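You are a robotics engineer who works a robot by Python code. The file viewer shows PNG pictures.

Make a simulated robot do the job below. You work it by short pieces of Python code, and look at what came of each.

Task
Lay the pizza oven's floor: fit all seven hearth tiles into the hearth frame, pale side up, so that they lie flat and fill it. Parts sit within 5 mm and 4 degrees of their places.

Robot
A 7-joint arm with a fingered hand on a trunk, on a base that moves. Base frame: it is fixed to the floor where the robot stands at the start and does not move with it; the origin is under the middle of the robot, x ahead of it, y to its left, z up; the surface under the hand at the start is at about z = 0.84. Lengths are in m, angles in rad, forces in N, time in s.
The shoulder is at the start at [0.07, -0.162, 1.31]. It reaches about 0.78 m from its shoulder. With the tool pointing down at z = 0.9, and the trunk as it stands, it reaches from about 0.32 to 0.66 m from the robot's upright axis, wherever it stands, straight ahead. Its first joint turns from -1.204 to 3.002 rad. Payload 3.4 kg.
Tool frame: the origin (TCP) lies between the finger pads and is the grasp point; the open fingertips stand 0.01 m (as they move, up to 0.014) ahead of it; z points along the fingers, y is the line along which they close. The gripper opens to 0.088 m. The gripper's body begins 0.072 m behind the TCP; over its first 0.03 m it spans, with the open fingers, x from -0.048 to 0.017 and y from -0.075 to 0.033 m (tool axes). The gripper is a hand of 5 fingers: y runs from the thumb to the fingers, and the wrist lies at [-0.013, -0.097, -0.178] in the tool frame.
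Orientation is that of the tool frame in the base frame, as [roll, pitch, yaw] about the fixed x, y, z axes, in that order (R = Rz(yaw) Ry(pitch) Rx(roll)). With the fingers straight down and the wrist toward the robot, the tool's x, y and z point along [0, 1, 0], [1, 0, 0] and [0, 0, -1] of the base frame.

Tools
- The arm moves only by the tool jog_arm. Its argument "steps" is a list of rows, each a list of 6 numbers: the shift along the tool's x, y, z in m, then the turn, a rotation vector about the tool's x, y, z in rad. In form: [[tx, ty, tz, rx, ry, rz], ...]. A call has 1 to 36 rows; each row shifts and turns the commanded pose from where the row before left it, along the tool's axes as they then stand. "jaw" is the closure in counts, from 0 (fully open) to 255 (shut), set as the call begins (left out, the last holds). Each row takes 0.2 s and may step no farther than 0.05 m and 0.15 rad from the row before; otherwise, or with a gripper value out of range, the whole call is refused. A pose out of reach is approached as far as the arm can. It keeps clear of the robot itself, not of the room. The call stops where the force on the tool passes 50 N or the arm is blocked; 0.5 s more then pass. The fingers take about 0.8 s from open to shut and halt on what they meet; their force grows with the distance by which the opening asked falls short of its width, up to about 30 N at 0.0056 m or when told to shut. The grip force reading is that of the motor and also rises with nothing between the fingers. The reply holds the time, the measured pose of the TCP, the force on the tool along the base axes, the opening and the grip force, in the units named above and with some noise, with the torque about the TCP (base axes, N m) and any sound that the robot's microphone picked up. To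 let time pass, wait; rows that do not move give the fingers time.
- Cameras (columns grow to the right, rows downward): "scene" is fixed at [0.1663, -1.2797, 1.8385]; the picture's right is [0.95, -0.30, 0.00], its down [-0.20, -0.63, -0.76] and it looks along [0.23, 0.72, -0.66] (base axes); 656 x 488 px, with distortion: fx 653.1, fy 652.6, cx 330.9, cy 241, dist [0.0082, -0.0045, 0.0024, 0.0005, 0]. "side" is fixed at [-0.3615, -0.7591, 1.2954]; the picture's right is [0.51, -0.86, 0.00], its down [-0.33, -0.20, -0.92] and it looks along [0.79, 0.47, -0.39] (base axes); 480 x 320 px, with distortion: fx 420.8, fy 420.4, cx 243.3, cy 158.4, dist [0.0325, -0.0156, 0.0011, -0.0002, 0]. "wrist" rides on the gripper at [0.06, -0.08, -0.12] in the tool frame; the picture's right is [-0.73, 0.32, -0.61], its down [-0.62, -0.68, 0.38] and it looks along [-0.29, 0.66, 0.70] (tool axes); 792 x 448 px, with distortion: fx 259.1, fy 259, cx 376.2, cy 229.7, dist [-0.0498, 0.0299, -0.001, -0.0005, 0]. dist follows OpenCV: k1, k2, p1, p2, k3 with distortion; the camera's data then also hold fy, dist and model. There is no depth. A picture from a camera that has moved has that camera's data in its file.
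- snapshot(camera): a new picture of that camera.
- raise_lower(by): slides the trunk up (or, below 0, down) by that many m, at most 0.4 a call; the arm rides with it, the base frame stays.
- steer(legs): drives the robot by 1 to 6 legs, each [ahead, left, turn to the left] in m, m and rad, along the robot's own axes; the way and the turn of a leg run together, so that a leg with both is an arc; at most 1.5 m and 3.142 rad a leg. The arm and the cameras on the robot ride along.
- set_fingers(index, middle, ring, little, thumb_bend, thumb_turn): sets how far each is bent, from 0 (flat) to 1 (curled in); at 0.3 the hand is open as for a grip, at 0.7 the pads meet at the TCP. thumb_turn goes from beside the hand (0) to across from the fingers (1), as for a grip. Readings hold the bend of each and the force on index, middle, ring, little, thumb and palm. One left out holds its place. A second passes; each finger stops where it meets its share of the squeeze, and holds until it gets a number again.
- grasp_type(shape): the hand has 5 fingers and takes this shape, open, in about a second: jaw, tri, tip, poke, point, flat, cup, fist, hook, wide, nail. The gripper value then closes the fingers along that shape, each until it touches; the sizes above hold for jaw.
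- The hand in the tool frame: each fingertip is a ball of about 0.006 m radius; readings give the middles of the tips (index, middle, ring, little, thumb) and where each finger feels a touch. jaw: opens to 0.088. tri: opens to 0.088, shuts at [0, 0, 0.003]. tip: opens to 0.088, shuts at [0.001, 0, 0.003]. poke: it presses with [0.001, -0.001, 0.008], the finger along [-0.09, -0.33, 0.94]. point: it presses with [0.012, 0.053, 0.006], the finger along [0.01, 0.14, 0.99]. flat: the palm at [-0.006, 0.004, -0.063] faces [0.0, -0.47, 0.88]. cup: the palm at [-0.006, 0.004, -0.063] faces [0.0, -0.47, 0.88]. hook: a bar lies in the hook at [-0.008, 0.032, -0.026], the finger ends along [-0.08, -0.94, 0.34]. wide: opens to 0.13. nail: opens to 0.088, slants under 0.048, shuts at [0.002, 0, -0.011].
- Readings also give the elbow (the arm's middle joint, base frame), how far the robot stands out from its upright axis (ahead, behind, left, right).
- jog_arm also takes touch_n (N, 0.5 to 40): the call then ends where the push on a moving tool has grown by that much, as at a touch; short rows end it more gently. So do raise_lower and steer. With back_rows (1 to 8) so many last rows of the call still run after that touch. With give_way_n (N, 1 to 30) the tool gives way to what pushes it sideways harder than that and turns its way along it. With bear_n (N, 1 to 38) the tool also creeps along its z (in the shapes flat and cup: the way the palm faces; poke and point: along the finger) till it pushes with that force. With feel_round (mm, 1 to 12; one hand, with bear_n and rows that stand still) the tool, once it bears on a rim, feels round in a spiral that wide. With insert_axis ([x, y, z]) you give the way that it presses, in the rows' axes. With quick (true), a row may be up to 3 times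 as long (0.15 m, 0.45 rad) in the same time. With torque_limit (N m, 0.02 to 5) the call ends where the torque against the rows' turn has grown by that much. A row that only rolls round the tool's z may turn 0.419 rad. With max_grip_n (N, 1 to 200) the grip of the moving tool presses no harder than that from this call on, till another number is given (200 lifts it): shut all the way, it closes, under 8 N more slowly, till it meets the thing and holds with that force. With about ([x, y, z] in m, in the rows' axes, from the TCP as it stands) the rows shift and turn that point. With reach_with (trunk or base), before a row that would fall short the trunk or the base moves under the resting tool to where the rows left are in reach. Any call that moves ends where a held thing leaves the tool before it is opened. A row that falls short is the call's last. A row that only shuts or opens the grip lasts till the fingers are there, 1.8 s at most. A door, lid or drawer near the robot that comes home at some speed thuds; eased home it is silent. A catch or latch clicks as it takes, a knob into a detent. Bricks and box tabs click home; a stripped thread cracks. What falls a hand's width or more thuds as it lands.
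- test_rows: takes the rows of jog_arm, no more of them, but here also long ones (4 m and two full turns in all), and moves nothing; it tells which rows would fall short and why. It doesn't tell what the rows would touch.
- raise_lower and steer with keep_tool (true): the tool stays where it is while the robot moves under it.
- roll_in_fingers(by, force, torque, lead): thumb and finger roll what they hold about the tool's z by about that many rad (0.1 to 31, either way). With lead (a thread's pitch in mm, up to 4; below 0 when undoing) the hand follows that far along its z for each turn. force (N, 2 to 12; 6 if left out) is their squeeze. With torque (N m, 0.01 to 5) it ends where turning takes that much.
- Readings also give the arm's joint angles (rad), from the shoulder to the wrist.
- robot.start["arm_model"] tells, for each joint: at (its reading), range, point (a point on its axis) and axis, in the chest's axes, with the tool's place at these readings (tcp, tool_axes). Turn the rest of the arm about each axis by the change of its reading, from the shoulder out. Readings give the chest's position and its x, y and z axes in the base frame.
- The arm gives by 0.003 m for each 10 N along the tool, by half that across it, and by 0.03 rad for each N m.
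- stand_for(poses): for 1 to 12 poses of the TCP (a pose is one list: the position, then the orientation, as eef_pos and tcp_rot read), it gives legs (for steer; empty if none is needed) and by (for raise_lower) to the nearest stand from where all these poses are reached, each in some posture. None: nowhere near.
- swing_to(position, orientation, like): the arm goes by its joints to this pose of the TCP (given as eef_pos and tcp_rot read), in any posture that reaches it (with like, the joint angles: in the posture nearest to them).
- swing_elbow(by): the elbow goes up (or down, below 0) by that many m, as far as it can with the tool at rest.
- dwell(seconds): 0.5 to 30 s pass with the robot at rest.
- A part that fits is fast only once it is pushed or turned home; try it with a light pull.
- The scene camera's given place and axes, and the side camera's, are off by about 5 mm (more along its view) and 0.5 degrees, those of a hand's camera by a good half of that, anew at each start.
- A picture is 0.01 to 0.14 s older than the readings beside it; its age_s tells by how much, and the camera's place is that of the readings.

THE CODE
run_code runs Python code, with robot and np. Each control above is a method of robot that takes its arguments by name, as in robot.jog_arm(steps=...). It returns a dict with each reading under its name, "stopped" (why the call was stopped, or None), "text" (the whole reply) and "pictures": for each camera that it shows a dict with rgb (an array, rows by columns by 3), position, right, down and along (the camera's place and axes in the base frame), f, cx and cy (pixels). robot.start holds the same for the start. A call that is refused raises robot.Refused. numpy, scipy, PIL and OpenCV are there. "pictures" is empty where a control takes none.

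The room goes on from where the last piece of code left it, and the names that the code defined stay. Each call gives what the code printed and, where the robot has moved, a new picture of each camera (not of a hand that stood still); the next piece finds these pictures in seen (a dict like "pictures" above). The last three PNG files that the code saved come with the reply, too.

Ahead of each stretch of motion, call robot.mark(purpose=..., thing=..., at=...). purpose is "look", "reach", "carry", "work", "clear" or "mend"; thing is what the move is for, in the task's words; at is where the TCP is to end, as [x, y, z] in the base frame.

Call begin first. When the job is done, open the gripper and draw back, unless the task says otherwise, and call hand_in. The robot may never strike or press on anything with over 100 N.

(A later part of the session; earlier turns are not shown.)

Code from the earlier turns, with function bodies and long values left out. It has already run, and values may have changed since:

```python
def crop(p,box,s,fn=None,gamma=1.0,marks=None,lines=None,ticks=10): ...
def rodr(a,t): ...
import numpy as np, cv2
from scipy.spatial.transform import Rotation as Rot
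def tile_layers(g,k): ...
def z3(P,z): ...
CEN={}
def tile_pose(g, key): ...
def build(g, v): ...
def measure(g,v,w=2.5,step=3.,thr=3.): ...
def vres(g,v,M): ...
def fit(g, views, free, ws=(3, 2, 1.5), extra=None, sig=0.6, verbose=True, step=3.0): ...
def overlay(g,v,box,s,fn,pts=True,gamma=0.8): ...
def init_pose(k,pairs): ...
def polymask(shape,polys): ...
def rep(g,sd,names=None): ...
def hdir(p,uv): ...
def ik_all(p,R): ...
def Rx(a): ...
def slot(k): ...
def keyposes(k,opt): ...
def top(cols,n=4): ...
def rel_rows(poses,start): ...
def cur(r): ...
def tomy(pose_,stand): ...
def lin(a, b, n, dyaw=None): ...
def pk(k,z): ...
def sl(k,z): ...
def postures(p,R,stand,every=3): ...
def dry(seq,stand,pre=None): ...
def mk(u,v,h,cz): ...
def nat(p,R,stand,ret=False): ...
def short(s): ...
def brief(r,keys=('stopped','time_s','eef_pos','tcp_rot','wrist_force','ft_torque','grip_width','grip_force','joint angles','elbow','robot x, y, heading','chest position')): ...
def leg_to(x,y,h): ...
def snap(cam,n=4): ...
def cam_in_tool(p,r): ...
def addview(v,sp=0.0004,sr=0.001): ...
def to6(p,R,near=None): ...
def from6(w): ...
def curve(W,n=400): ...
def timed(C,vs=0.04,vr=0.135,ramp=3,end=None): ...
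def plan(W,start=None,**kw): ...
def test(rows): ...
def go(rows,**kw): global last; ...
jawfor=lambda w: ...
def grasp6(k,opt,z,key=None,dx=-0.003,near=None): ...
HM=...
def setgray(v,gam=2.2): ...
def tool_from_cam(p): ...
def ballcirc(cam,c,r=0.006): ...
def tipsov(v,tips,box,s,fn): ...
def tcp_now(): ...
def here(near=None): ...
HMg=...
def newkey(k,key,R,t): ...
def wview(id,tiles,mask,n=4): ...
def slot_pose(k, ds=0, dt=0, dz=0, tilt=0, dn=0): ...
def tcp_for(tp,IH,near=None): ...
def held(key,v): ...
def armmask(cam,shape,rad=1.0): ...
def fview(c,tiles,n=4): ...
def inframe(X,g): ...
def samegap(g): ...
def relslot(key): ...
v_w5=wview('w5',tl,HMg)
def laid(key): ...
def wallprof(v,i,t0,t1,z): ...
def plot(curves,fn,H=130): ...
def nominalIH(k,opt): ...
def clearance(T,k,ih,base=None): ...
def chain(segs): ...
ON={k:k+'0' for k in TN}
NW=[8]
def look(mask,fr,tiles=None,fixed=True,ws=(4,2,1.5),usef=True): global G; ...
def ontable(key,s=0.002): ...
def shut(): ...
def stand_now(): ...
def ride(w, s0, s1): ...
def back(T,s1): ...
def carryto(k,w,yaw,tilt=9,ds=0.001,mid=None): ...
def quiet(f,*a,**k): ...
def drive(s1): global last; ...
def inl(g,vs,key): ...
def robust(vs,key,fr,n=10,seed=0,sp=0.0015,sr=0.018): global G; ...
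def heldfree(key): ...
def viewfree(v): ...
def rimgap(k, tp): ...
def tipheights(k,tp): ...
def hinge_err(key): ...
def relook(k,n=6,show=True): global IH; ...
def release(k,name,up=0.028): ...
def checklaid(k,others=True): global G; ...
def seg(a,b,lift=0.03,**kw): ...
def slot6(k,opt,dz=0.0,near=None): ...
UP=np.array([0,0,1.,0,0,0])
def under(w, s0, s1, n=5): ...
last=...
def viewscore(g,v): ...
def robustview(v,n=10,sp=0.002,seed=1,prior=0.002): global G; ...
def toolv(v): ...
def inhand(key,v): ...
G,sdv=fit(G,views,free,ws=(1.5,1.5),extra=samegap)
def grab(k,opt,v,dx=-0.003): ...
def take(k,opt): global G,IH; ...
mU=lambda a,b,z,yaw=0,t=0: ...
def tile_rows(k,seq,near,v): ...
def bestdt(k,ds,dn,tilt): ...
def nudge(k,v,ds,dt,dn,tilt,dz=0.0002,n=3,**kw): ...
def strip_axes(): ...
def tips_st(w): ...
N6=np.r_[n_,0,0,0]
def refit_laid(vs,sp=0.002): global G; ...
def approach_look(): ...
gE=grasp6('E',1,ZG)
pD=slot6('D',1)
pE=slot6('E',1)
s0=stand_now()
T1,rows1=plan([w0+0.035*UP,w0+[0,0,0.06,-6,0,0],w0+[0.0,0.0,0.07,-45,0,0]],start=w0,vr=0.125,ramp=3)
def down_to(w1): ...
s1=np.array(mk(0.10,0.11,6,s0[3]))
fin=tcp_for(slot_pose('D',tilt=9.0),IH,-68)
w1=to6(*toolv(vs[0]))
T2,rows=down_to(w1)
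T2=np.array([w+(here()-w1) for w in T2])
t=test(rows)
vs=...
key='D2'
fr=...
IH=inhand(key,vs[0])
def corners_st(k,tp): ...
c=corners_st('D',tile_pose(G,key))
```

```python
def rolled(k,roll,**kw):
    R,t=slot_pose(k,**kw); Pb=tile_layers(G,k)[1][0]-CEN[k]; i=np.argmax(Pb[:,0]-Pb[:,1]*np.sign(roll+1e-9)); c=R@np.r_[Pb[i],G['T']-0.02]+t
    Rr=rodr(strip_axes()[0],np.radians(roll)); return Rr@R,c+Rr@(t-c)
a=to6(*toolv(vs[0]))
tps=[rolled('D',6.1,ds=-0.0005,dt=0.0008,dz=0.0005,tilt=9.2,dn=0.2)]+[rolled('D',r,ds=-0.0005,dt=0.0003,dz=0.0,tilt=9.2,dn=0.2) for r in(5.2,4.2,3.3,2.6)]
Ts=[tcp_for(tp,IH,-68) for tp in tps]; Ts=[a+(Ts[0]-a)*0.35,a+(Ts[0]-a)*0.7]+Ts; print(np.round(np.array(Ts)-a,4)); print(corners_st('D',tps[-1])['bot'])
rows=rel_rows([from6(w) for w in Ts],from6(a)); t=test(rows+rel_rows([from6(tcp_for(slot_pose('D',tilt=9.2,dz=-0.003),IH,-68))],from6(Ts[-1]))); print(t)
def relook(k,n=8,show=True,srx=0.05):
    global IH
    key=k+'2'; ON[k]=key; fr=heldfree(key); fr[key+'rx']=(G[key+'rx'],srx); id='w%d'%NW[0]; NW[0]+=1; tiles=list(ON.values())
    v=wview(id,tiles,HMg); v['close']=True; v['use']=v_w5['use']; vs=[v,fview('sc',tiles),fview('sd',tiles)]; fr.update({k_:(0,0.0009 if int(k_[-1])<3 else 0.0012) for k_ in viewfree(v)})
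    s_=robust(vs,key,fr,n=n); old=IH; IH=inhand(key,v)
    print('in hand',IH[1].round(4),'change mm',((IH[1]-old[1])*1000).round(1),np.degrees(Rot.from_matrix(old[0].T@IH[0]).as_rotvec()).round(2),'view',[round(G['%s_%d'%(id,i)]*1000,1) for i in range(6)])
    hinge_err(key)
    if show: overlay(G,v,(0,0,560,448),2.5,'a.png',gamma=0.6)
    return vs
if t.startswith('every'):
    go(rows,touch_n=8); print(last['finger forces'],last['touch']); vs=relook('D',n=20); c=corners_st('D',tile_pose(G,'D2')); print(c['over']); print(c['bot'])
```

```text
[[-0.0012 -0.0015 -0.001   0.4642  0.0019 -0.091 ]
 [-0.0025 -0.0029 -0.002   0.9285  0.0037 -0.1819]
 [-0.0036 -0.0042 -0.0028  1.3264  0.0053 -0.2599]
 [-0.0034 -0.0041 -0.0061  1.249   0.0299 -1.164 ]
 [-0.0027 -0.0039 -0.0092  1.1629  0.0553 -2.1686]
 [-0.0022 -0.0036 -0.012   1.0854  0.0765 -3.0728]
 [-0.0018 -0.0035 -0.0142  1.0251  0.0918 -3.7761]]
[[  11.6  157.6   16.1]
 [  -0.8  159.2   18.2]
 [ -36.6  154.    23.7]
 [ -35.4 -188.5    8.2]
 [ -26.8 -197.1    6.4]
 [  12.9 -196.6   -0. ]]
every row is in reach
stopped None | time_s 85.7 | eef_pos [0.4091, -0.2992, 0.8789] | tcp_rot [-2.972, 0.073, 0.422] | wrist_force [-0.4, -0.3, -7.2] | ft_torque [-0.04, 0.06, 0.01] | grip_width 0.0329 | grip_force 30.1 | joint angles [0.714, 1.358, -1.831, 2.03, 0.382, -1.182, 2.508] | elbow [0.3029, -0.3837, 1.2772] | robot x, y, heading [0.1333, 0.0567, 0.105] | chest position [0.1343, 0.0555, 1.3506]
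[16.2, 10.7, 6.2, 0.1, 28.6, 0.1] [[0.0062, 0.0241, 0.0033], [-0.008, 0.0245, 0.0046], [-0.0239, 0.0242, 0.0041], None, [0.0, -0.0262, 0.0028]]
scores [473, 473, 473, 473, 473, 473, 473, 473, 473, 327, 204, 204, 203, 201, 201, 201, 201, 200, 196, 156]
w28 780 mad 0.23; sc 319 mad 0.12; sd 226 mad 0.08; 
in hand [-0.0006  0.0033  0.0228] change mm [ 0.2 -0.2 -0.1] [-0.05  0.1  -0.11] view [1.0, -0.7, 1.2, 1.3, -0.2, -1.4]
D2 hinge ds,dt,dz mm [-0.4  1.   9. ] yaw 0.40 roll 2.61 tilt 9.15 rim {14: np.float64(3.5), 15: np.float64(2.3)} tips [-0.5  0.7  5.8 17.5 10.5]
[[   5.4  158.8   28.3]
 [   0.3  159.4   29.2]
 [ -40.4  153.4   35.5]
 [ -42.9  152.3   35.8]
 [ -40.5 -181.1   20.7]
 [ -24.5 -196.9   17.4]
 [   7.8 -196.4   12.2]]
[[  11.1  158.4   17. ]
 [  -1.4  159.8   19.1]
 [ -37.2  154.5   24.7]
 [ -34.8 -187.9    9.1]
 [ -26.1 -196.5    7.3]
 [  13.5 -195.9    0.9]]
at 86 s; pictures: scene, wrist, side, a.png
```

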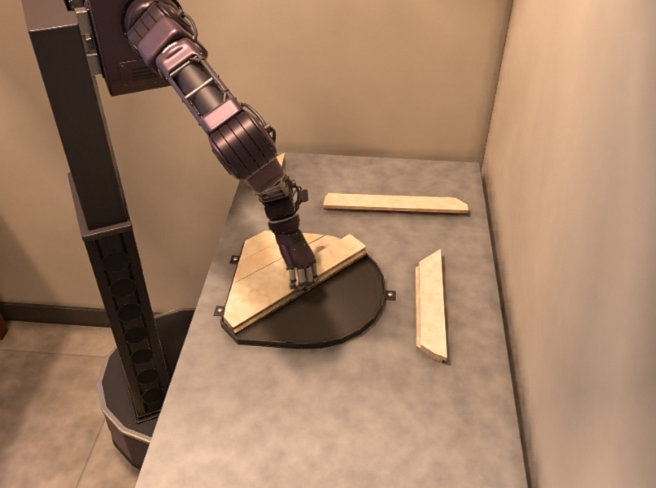

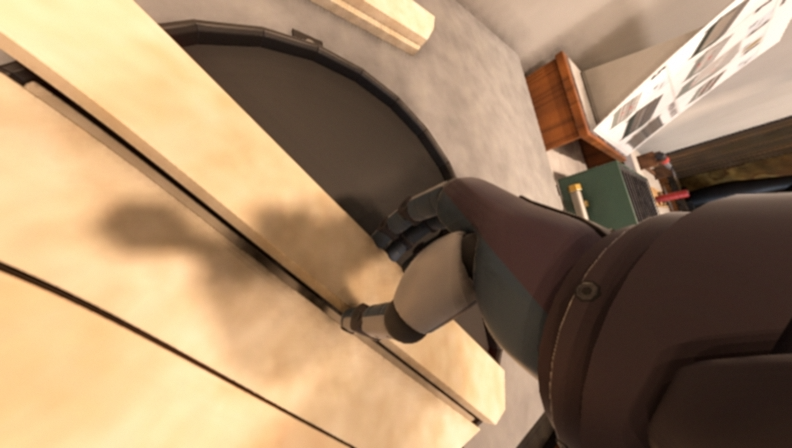

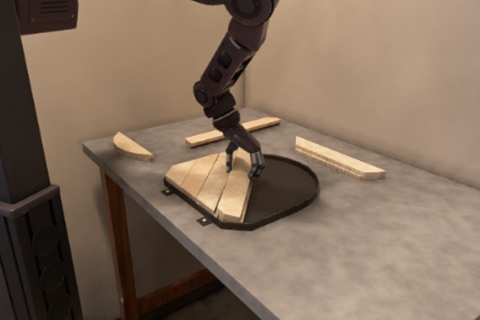

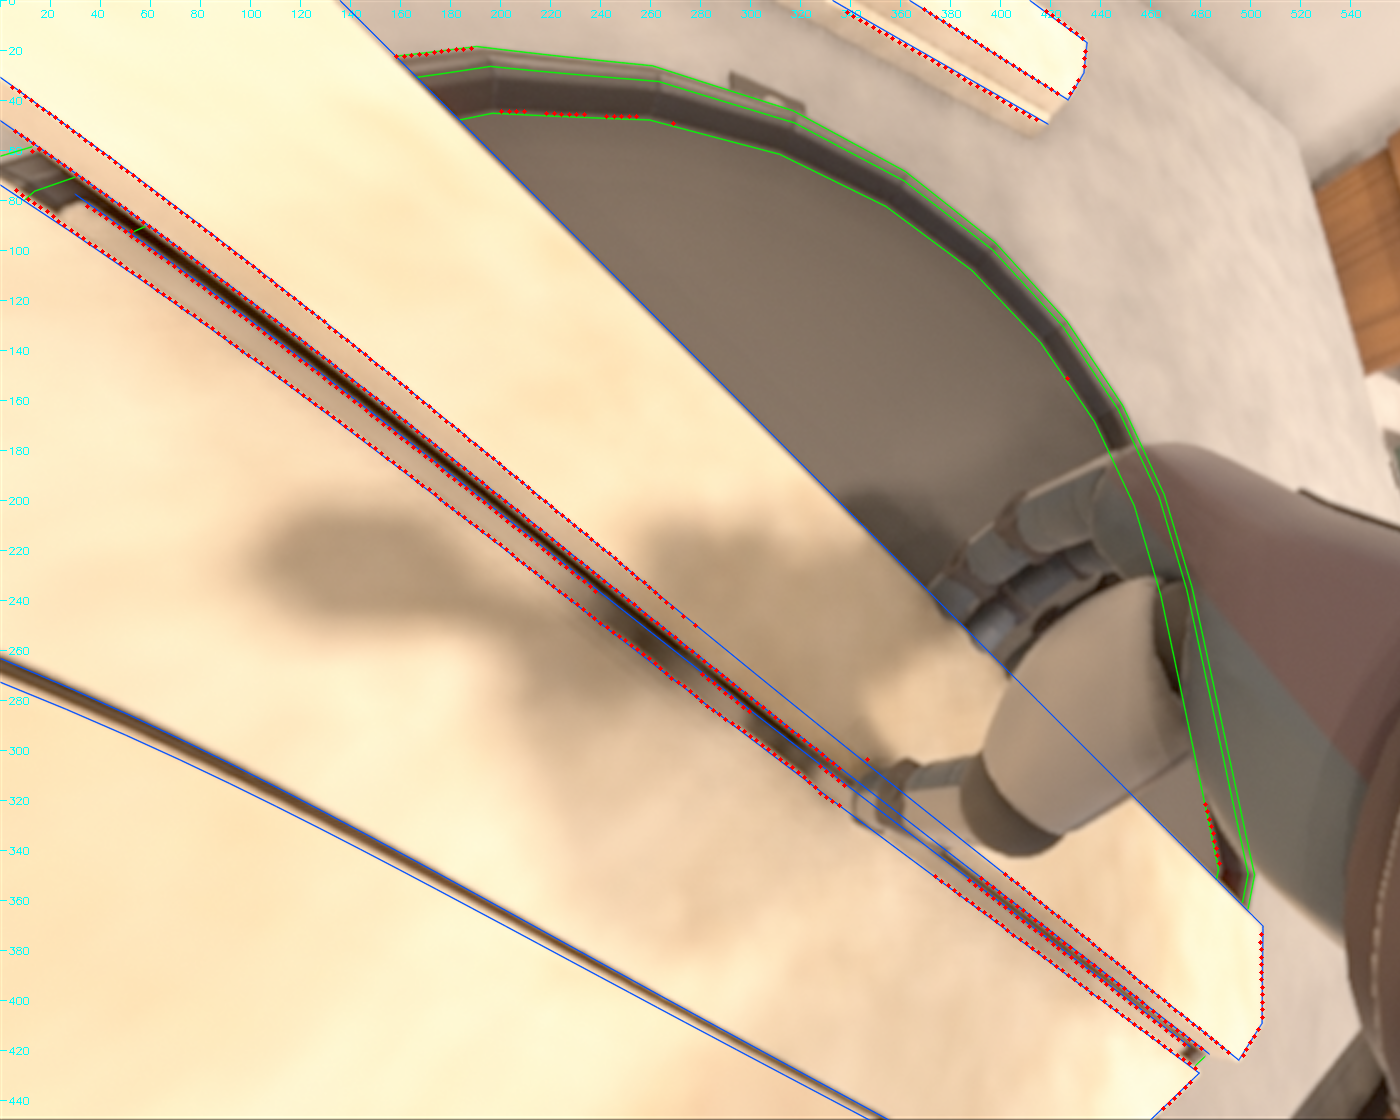

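```python
a=to6(*toolv(vs[0])); kw=dict(ds=-0.0008,dt=-0.0002,tilt=9.2,dn=-0.1)
tps=[rolled('D',r,dz=0.0005,**kw) for r in(2.3,1.6,1.0,0.5,0.2)]+[slot_pose('D',dz=z,**kw) for z in(0.0003,-0.0007,-0.0017,-0.0027)]
Ts=[tcp_for(tp,IH,-68) for tp in tps]; rows=rel_rows([from6(w) for w in Ts],from6(a)); t=test(rows); print(t)
if t.startswith('every'):
    go(rows,touch_n=3); print(last['finger forces'],last['touch']); vs=relook('D',n=10); c=corners_st('D',tile_pose(G,'D2')); print(c['over']); print(c['bot'])
```

```text
every row is in reach
stopped stopped in row 7: the force on the tool changed by as much as was asked; the commanded pose now lies on the row's line, as far along as the tool got | time_s 87.6 | eef_pos [0.4083, -0.3003, 0.8723] | tcp_rot [-2.971, 0.117, 0.412] | wrist_force [0.0, 0.5, -7.4] | ft_torque [-0.01, 0.04, 0.01] | grip_width 0.0329 | grip_force 29.2 | joint angles [0.717, 1.323, -1.826, 1.99, 0.435, -1.201, 2.475] | elbow [0.3139, -0.3812, 1.2693] | robot x, y, heading [0.1333, 0.0567, 0.105] | chest position [0.1342, 0.0554, 1.3506]
[16.5, 10.8, 5.9, 0.0, 28.7, 0.0] [[0.006, 0.0238, 0.0033], [-0.0079, 0.0244, 0.0039], [-0.024, 0.0238, 0.0053], None, [0.0008, -0.026, 0.0035]]
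scores [496, 496, 496, 496, 496, 496, 496, 212, 211, 175]
w29 687 mad 0.16; sc 323 mad 0.13; sd 225 mad 0.08; 
in hand [-0.0001  0.0036  0.0227] change mm [ 0.5  0.3 -0.1] [-0.02 -0.41  0.05] view [0.2, -0.3, 0.8, 1.7, 0.4, 0.3]
D2 hinge ds,dt,dz mm [ 0.3 -0.5  1.5] yaw -0.05 roll 0.09 tilt 8.71 rim {8: np.float64(2.3), 9: np.float64(2.7), 10: np.float64(4.3), 14: np.float64(2.3), 15: np.float64(1.3)} tips [-8.5 -6.7 -0.9 11.3  3. ]
[[   7.4  158.1   13. ]
 [   2.3  158.7   13.8]
 [ -38.5  153.3   20. ]
 [ -41.   152.3   20.4]
 [ -41.3 -181.4   19.8]
 [ -25.4 -197.5   17.4]
 [   7.  -197.5   12.4]]
[[  13.2  157.1    1.8]
 [   0.7  158.8    3.7]
 [ -35.1  154.     9.2]
 [ -35.5 -188.8    8.6]
 [ -26.9 -197.5    7.3]
 [  12.8 -197.5    1.2]]
at 88 s; pictures: scene, wrist, side, a.png
```

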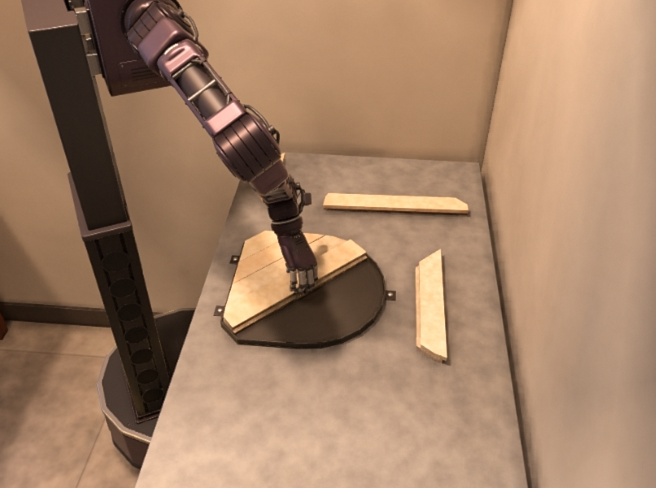

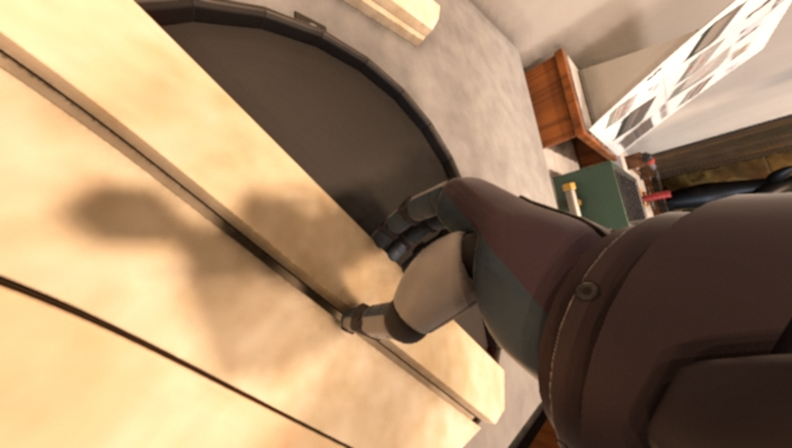

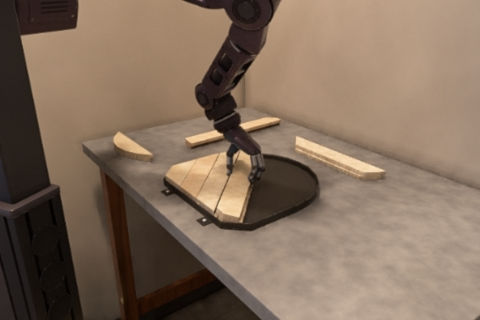

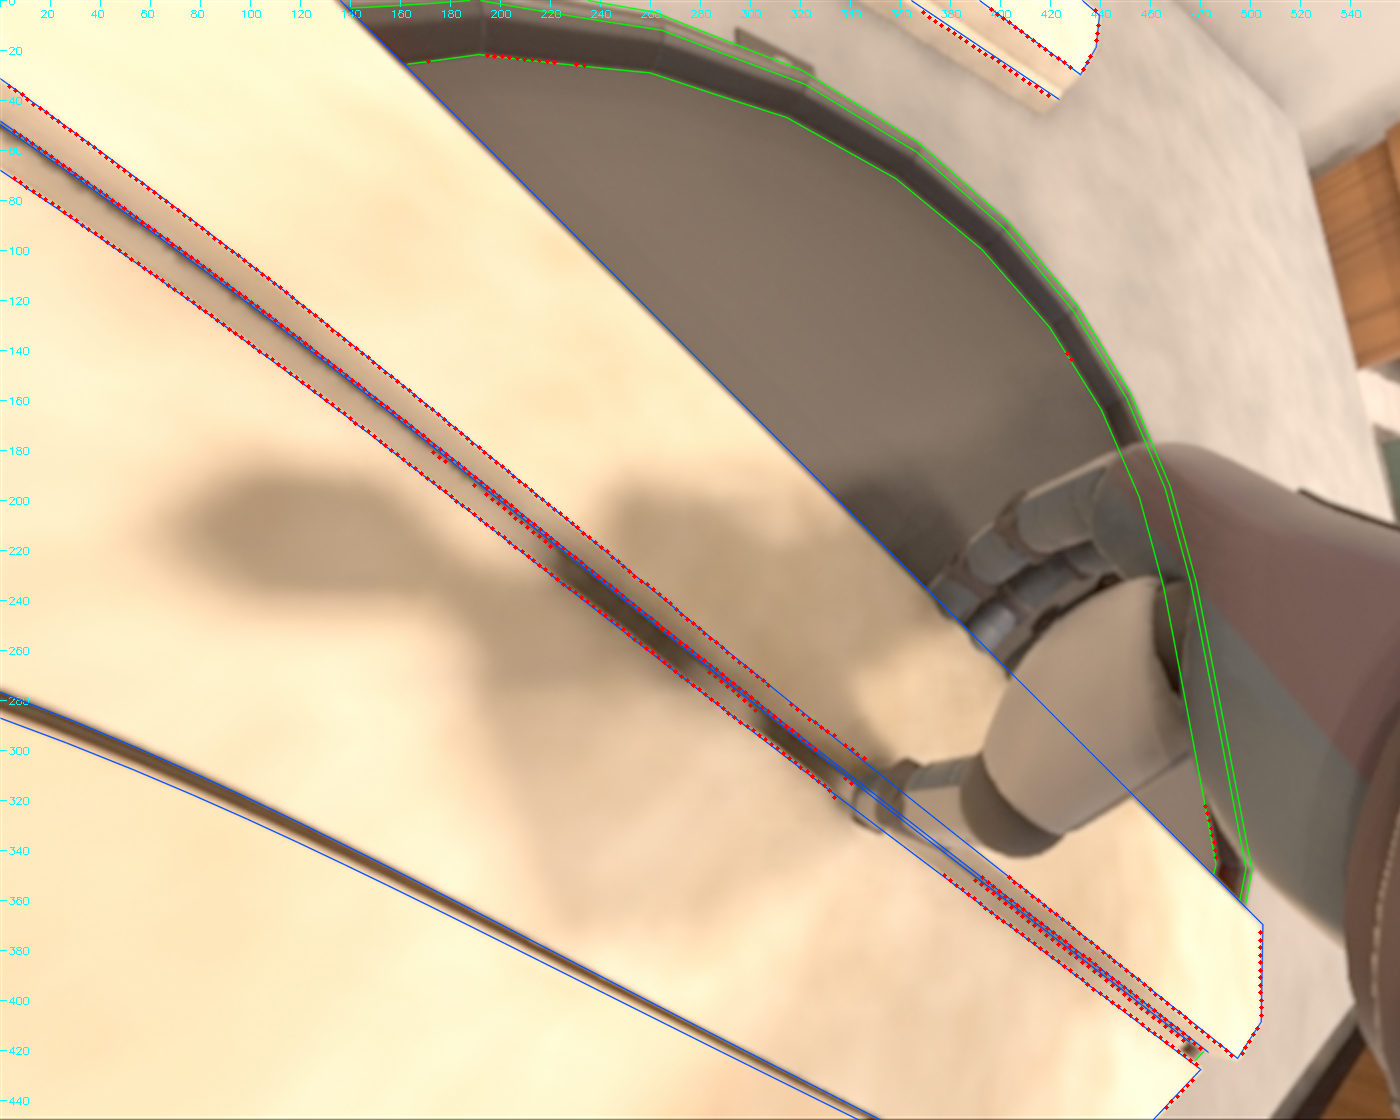

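```python
def openonly(name,w=0.064):
    p=here(); robot.mark(purpose='carry',thing=name,at=[float(x) for x in p[:3]])
    go([[0]*6],jaw=jawfor(w)); print(last['finger forces'],[l for l in last['text'].split('\n') if 'sound' in l or 'heard' in l])
def checklaid(k,n=6):
    global G
    key=k+'9'; ON[k]=key; fr=laid(key); id='w%d'%NW[0]; NW[0]+=1; tiles=list(ON.values())
    v=wview(id,tiles,HM|HMg); v['close']=True; v['use']=v_w5['use']; vs=[v,fview('sc',tiles),fview('sd',tiles)]
    fr.update({k_:(0,0.0009 if int(k_[-1])<3 else 0.0012) for k_ in viewfree(v)}); fr[key+'z']=(G[key+'z'],0.001); fr[key+'ry']=(0,0.01)
    for t in tiles:
        if t[1]=='9' and t!=key: fr.update({t+'x':(G[t+'x'],.0004),t+'y':(G[t+'y'],.0004),t+'n':(G[t+'n'],.002)})
    rng=np.random.default_rng(0); res=[]; n_=strip_axes()[0]
    for j,ds in enumerate([0,0.002,0.004,-0.002,0.001,0.003][:n]):
        g=dict(G); g[key+'x']+=ds*n_[0]; g[key+'y']+=ds*n_[1]
        g,_=fit(g,vs,fr,ws=(3,1.5),verbose=False,step=5.); res.append((sum(viewscore(g,x) for x in vs),g))
    res.sort(key=lambda x:-x[0]); print([round(r[0]) for r in res]); G,s_=fit(res[0][1],vs,fr,ws=(1.5,))
    out=None
    for t in tiles:
        if t[1]=='9':
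            d=relslot(t)
            if t==key: out=d
    overlay(G,v,(0,0,560,448),2.5,'a.png',gamma=0.6); crop(vs[1]['pic'],(200,215,410,360),6,'b.png'); crop(vs[2]['pic'],(150,135,330,240),7,'c.png')
    for c in('z','rx','ry'): G.pop(key+c)
    return vs,out
openonly('fourth hearth tile'); VD9,(d,rv)=checklaid('D'); print((tips_st(to6(*toolv(VD9[0])))*1000).round(1),'face',(G['bD']+d[0])*1000)
```

```text
stopped None | time_s 88.8 | eef_pos [0.4075, -0.2998, 0.872] | tcp_rot [-2.971, 0.115, 0.412] | wrist_force [-0.3, 0.2, -0.3] | ft_torque [0.0, -0.02, 0.0] | grip_width 0.0648 | grip_force 0.1 | joint angles [0.714, 1.321, -1.826, 1.988, 0.431, -1.197, 2.477] | elbow [0.3128, -0.3798, 1.2669] | robot x, y, heading [0.1333, 0.0567, 0.105] | chest position [0.1346, 0.0562, 1.3516]
[0.1, 0.1, 0.0, 0.0, 0.0, 0.0] []
[683, 682, 646, 556, 556, 556]
w30 264 mad 0.13; sc 304 mad 0.12; sd 214 mad 0.07; 
A9 ds,dt,dz mm [-1.   0.5  0. ] rot(n,t,z) deg [ 0.   0.  -0.5]
B9 ds,dt,dz mm [-1.4  0.   0. ] rot(n,t,z) deg [ 0.    0.   -0.03]
C9 ds,dt,dz mm [-1.2  0.7  0. ] rot(n,t,z) deg [ 0.    0.   -0.23]
D9 ds,dt,dz mm [ 0.6 -0.8  1.1] rot(n,t,z) deg [ 0.12 -0.28 -0.18]
[[ 20.1 -11.5  -3.1]
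 [ 19.9 -27.6  -0.6]
 [ 21.2 -40.3   3.8]
 [ 20.  -52.8  16. ]
 [-56.2 -18.2  12.3]] face 5.635476440250762
at 89 s; pictures: scene, wrist, side, a.png, b.png, c.png
```

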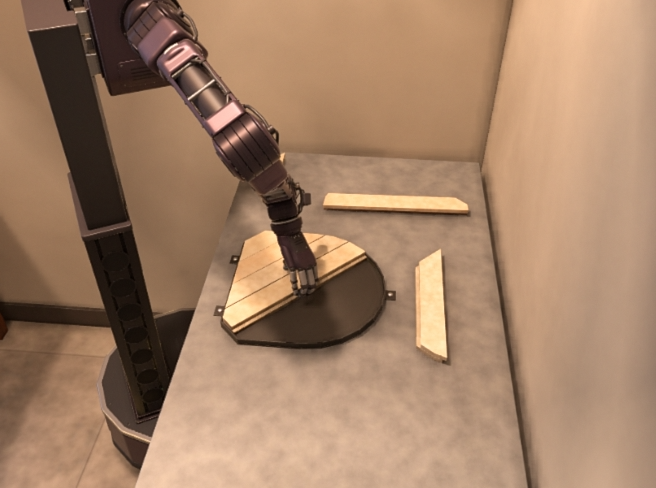

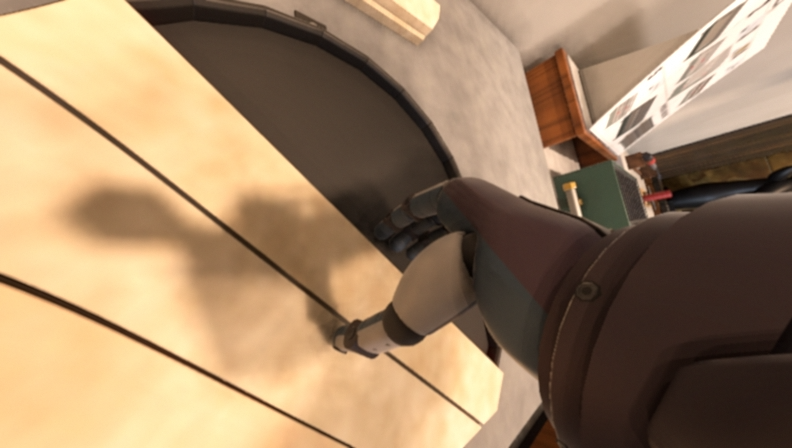

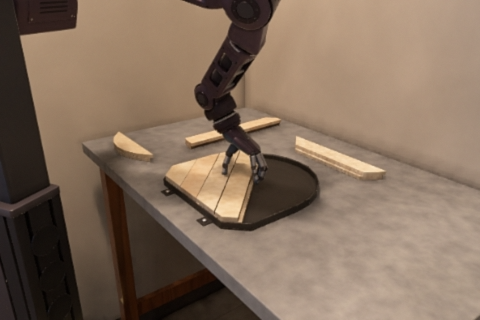

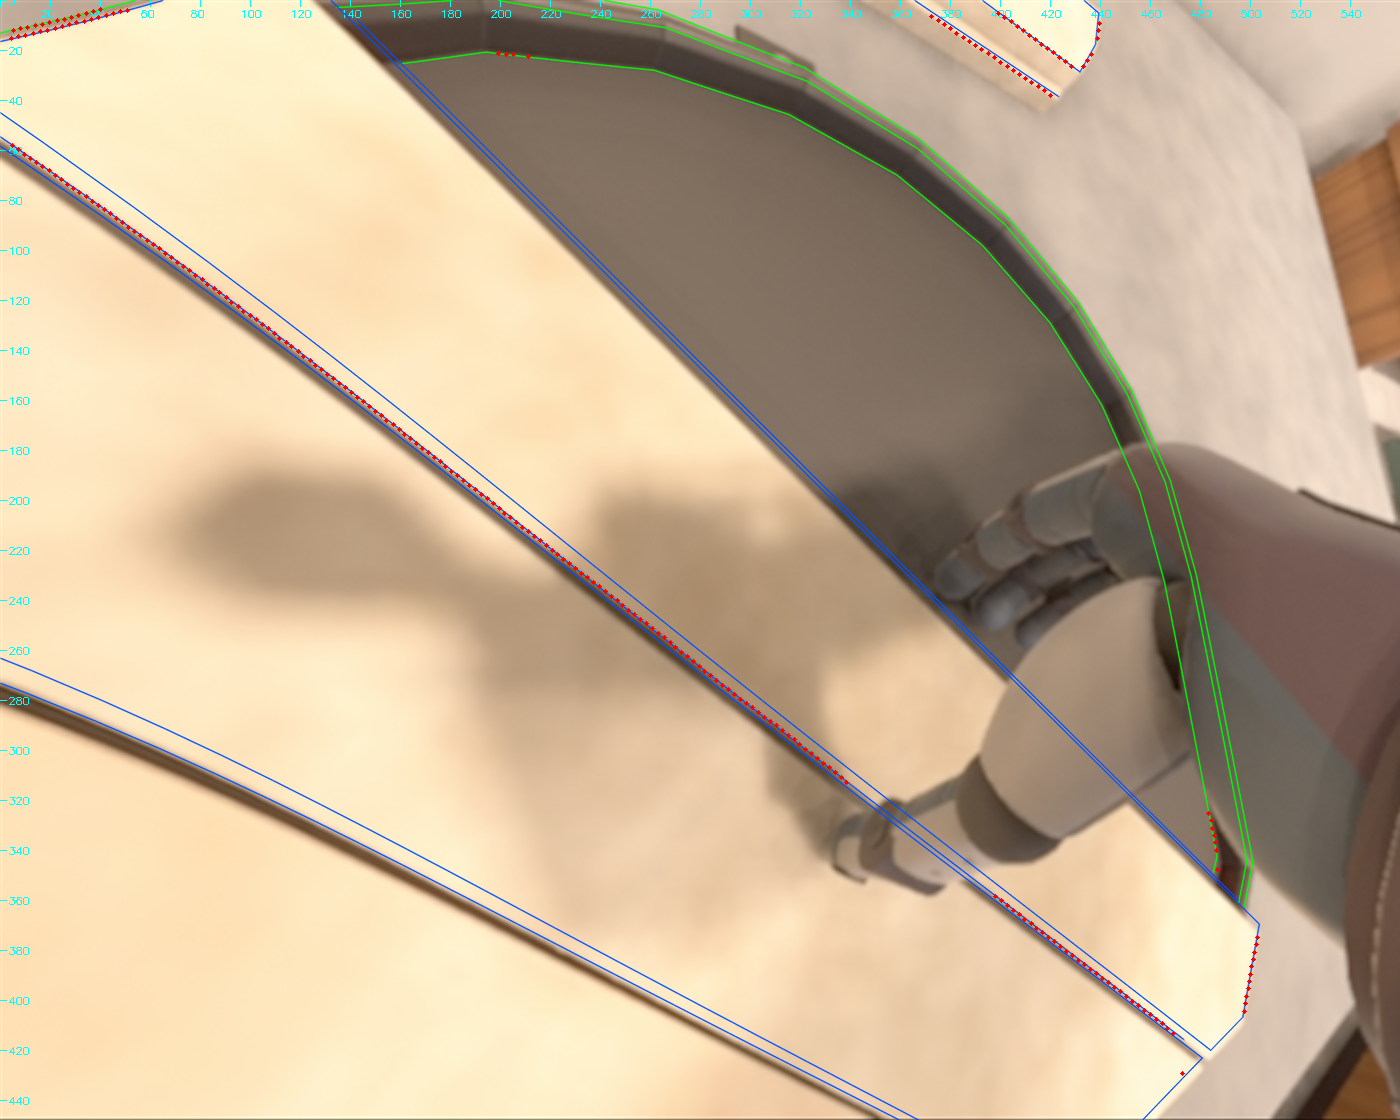

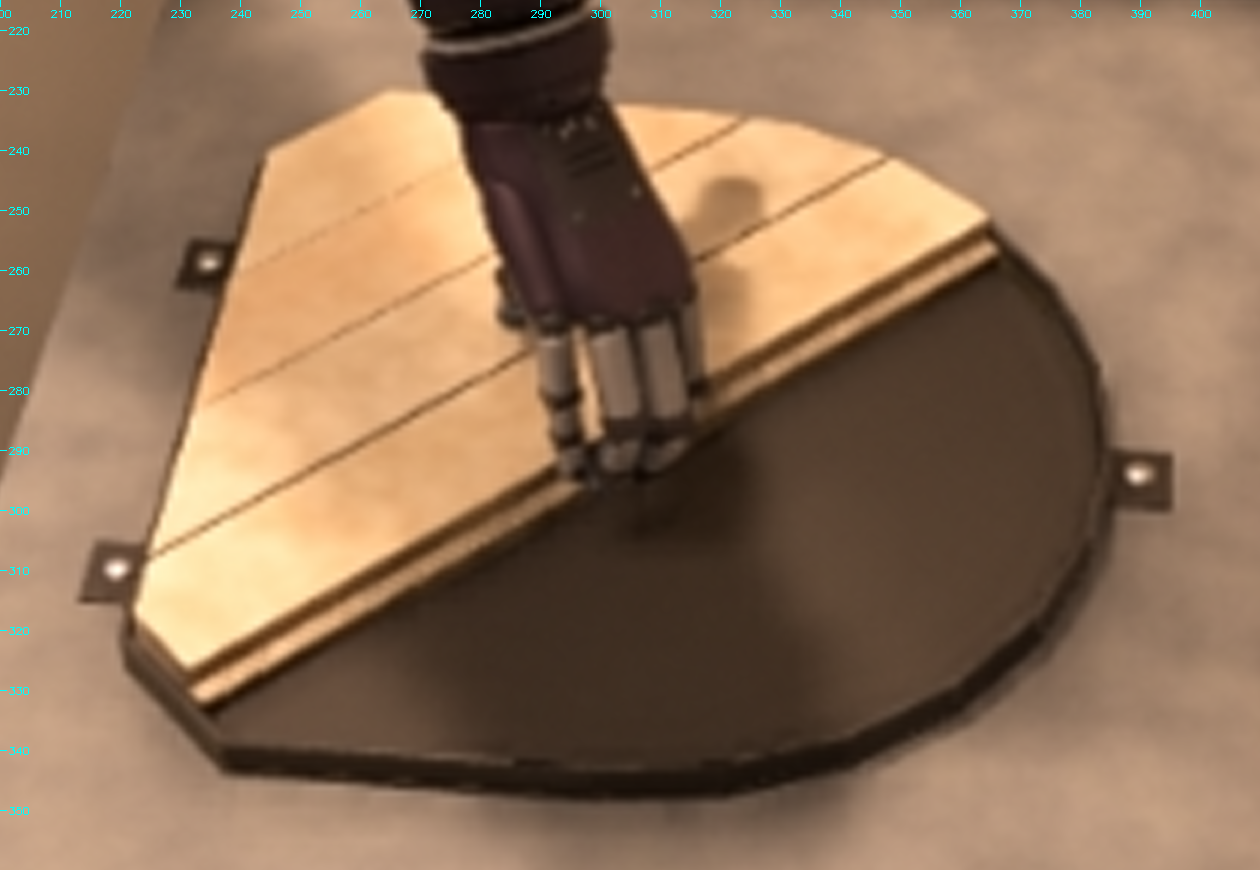

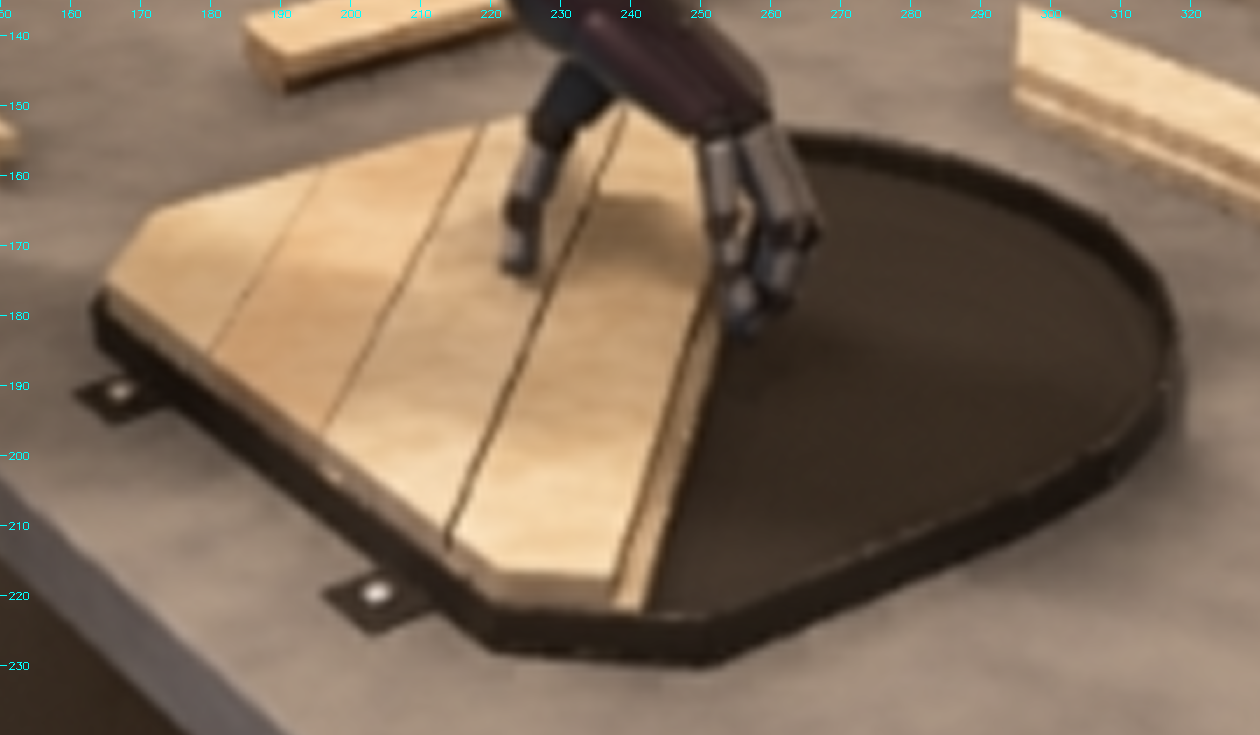

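```python
import inspect
names=[n for n,v in globals().items() if callable(v) and getattr(v,'__module__',None) in ('__main__',None) and not n.startswith('_')]
tiles=list(ON.values())
id='w%d'%NW[0]; NW[0]+=1
v=wview(id,tiles,HM|HMg); v['close']=True; v['use']=v_w5['use']; robustview(v,n=6)
vs=[v,fview('sc',tiles),fview('sd',tiles)]
refit_laid(vs)
overlay(G,v,(0,0,560,448),2.5,'a.png',gamma=0.6); crop(vs[1]['pic'],(200,215,410,360),6,'b.png'); crop(v['pic'],(0,0,560,448),2.5,'c.png',gamma=0.7)
```

```text
scores [197, 191, 191, 64, 64, 62] view [-0.3, 2.2, -1.0, 3.3, 1.6, 0.6]
w31 104 mad 0.13; sc 304 mad 0.11; sd 214 mad 0.07; 
A9 ds,dt,dz mm [-1.1  0.6  0. ] rot(n,t,z) deg [ 0.    0.   -0.47]
B9 ds,dt,dz mm [-1.6  0.1  0. ] rot(n,t,z) deg [ 0.    0.   -0.03]
C9 ds,dt,dz mm [-1.4  0.5  0. ] rot(n,t,z) deg [ 0.    0.   -0.27]
D9 ds,dt,dz mm [-0.7 -0.1  0. ] rot(n,t,z) deg [ 0.    0.   -0.13]
at 89 s; pictures: a.png, b.png, c.png
```

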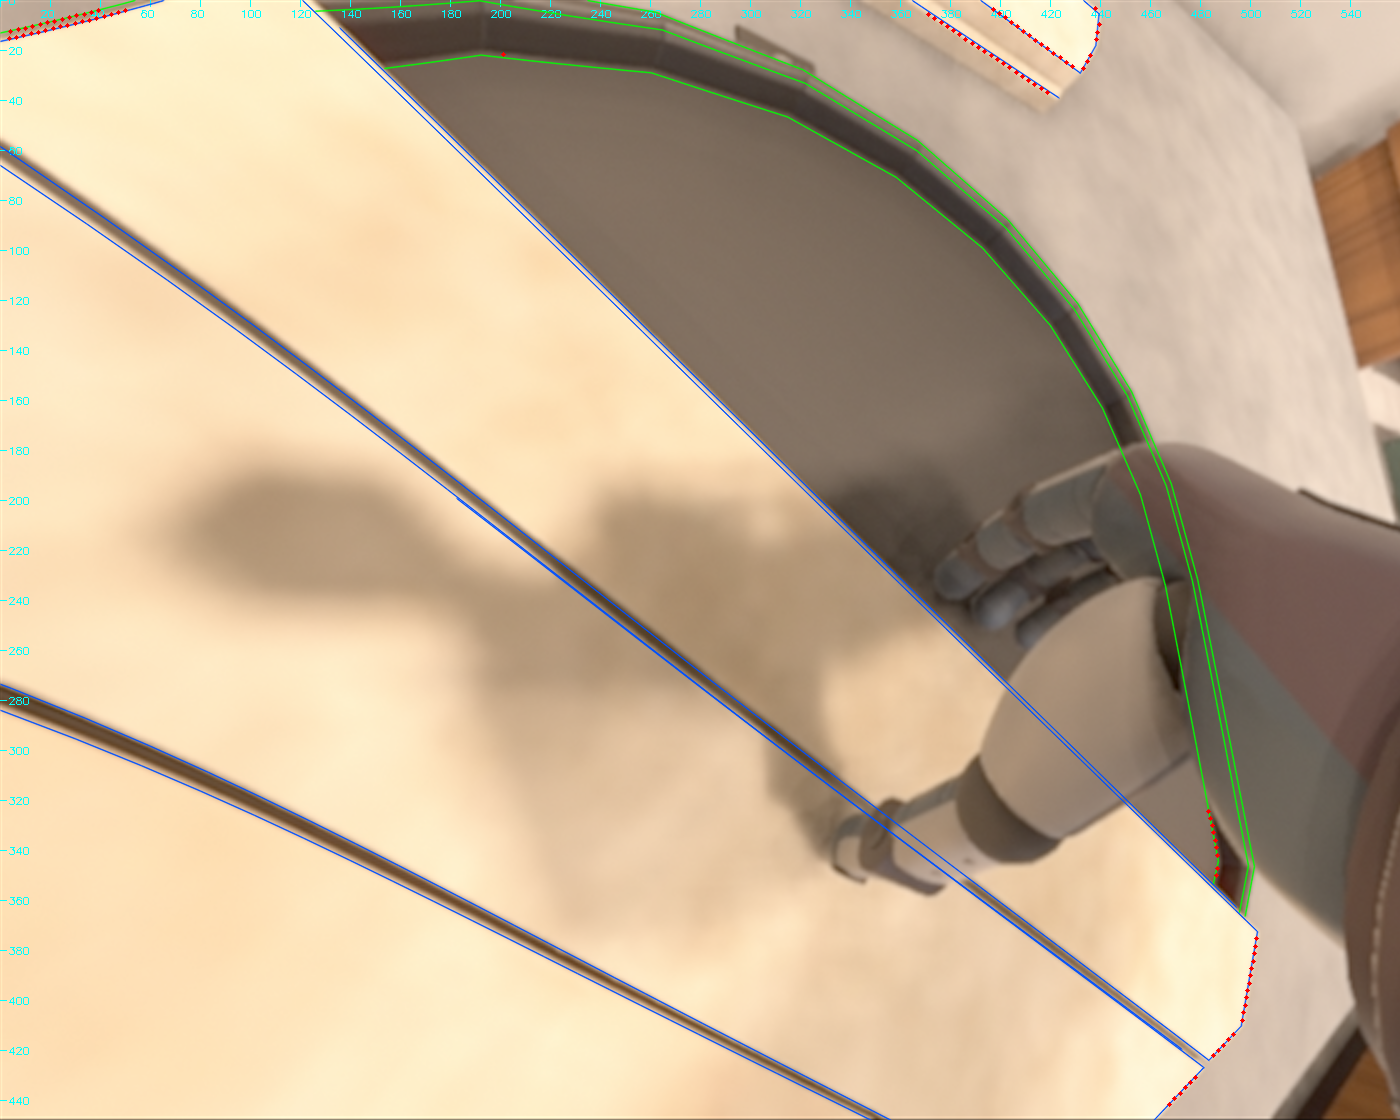

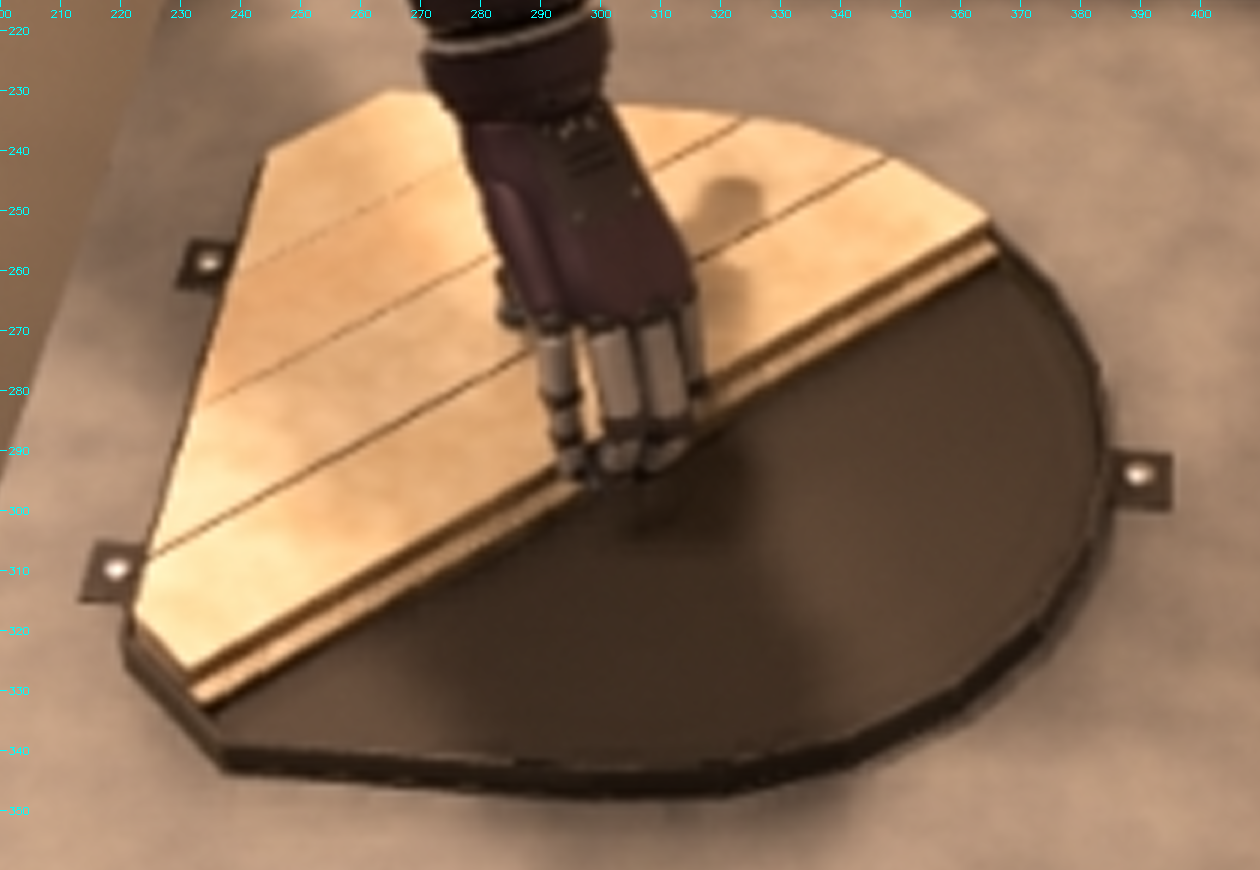

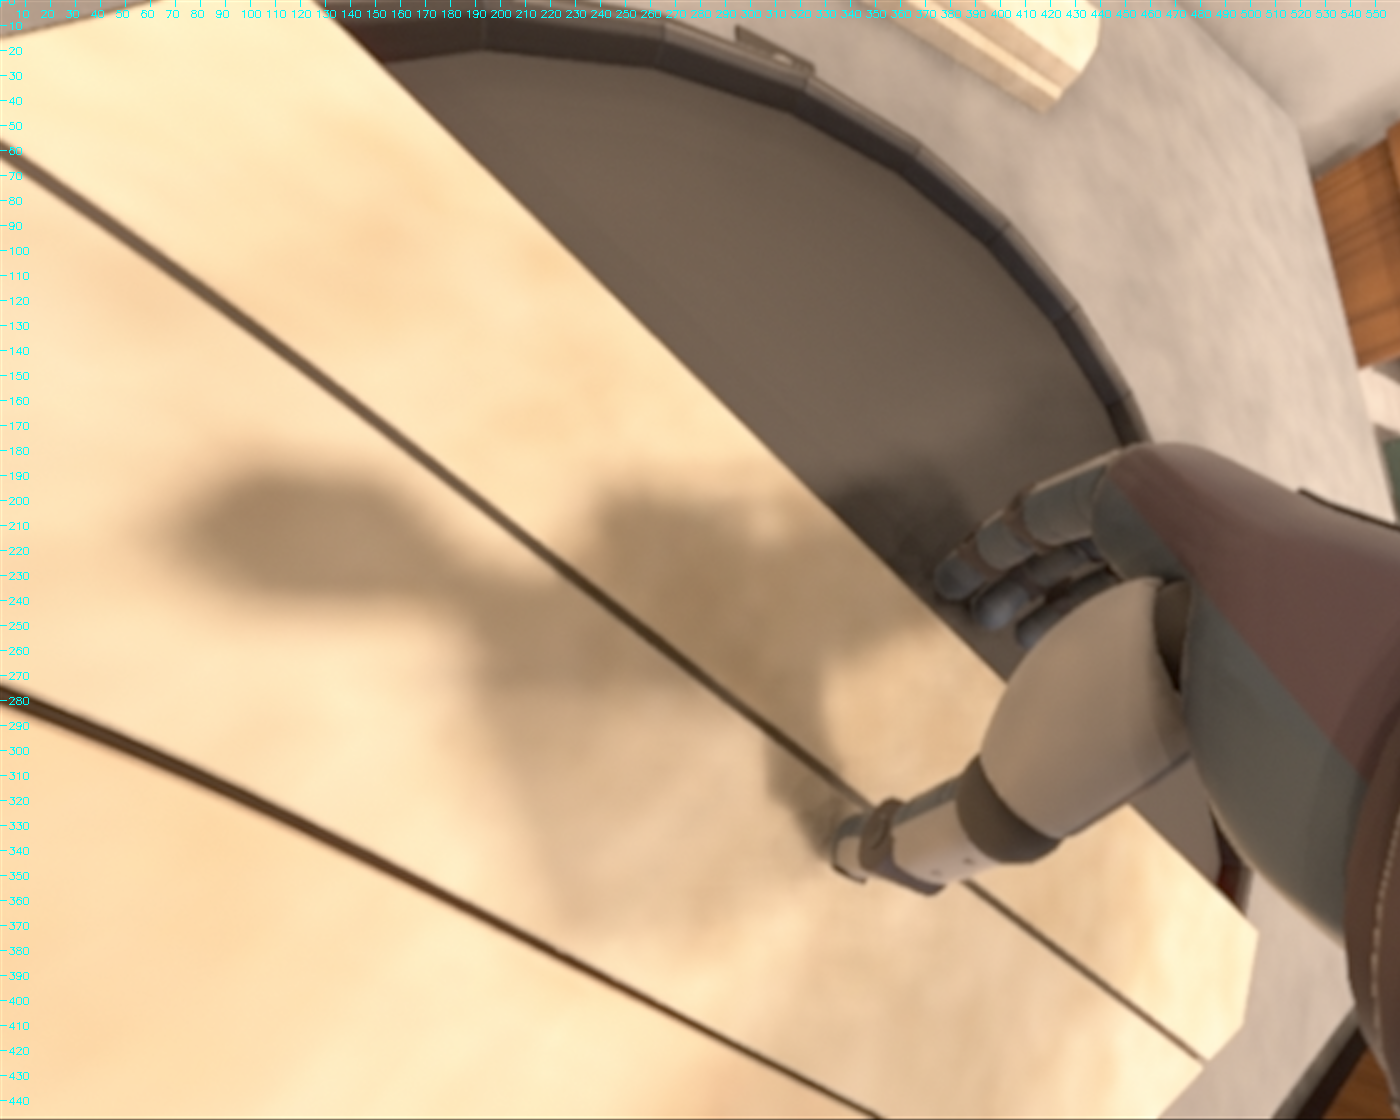

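```python
ZG=G['zt']+G['T']-0.0017
w=here(); print(w.round(4))
n_,t_,o_=strip_axes()
gE=grasp6('E',1,ZG); pE=slot6('E',1,dz=0.022); print(gE.round(4),pE.round(4))
w1=w+0.03*UP+0.003*N6
a=gE+0.035*UP
d=a-w1
T1,rows1=plan([w1,np.r_[w1[:2]+0.15*d[:2],0.925,w1[3:]+0.12*d[3:]],np.r_[w1[:2]+0.85*d[:2],0.925,w1[3:]+0.9*d[3:]],a],start=w)
print(len(rows1)); print(T1.round(3))
print(test(rows1))
T2,_=plan([gE],start=a)
T3,_=seg(gE,pE,lift=0.035,vr=0.125,ramp=4)
print(chain([T1,T2,T3]))
print(clearance(T3,'E',nominalIH('E',1)).round(3))
```

```text
[  0.4072  -0.2996   0.8724 -66.9204   9.8491  -6.5986]
[ 0.7098 -0.0901  0.8603 69.6086  0.      0.    ] [  0.4297  -0.3443   0.8912 -67.7222   9.5     -0.    ]
21
[[  0.409  -0.3     0.883 -66.453   9.815  -6.576]
 [  0.419  -0.294   0.899 -62.621   9.539  -6.391]
 [  0.434  -0.284   0.908 -56.171   9.074  -6.079]
 [  0.451  -0.272   0.913 -48.645   8.531  -5.715]
 [  0.467  -0.261   0.916 -41.12    7.988  -5.352]
 [  0.483  -0.25    0.918 -33.595   7.445  -4.988]
 [  0.499  -0.238   0.92  -26.07    6.902  -4.624]
 [  0.515  -0.228   0.921 -18.544   6.359  -4.261]
 [  0.53   -0.217   0.922 -11.019   5.816  -3.897]
 [  0.546  -0.206   0.922  -3.494   5.274  -3.533]
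 [  0.561  -0.195   0.922   4.031   4.731  -3.169]
 [  0.577  -0.184   0.922  11.557   4.188  -2.806]
 [  0.592  -0.173   0.922  19.082   3.645  -2.442]
 [  0.608  -0.162   0.921  26.607   3.102  -2.078]
 [  0.624  -0.15    0.919  34.132   2.559  -1.715]
 [  0.641  -0.139   0.917  41.658   2.016  -1.351]
 [  0.658  -0.127   0.914  49.183   1.473  -0.987]
 [  0.675  -0.115   0.91   56.708   0.931  -0.623]
 [  0.691  -0.103   0.905  63.158   0.465  -0.312]
 [  0.703  -0.095   0.899  67.458   0.155  -0.104]
 [  0.71   -0.09    0.895  69.609   0.      0.   ]]
every row is in reach
segment ends at rows [15, 17, 33]
every row is in reach
[[0.063 0.236 0.846 0.441]
 [0.068 0.241 0.854 0.436]
 [0.076 0.241 0.862 0.431]
 [0.087 0.241 0.869 0.425]
 [0.102 0.241 0.875 0.422]
 [0.12  0.242 0.88  0.422]
 [0.139 0.245 0.883 0.424]
 [0.161 0.248 0.886 0.427]
 [0.183 0.254 0.888 0.432]
 [0.204 0.262 0.89  0.437]
 [0.226 0.272 0.891 0.444]
 [0.249 0.283 0.891 0.451]
 [0.273 0.295 0.892 0.459]
 [0.299 0.308 0.891 0.467]
 [0.32  0.321 0.891 0.476]
 [0.308 0.337 0.89  0.468]
 [0.298 0.355 0.888 0.447]
 [0.289 0.377 0.886 0.426]
 [0.281 0.401 0.882 0.407]
 [0.276 0.425 0.878 0.39 ]
 [0.273 0.445 0.874 0.379]
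 [0.272 0.46  0.87  0.372]
 [0.272 0.468 0.866 0.368]]
at 89 s; pictures: scene, wrist, side
```

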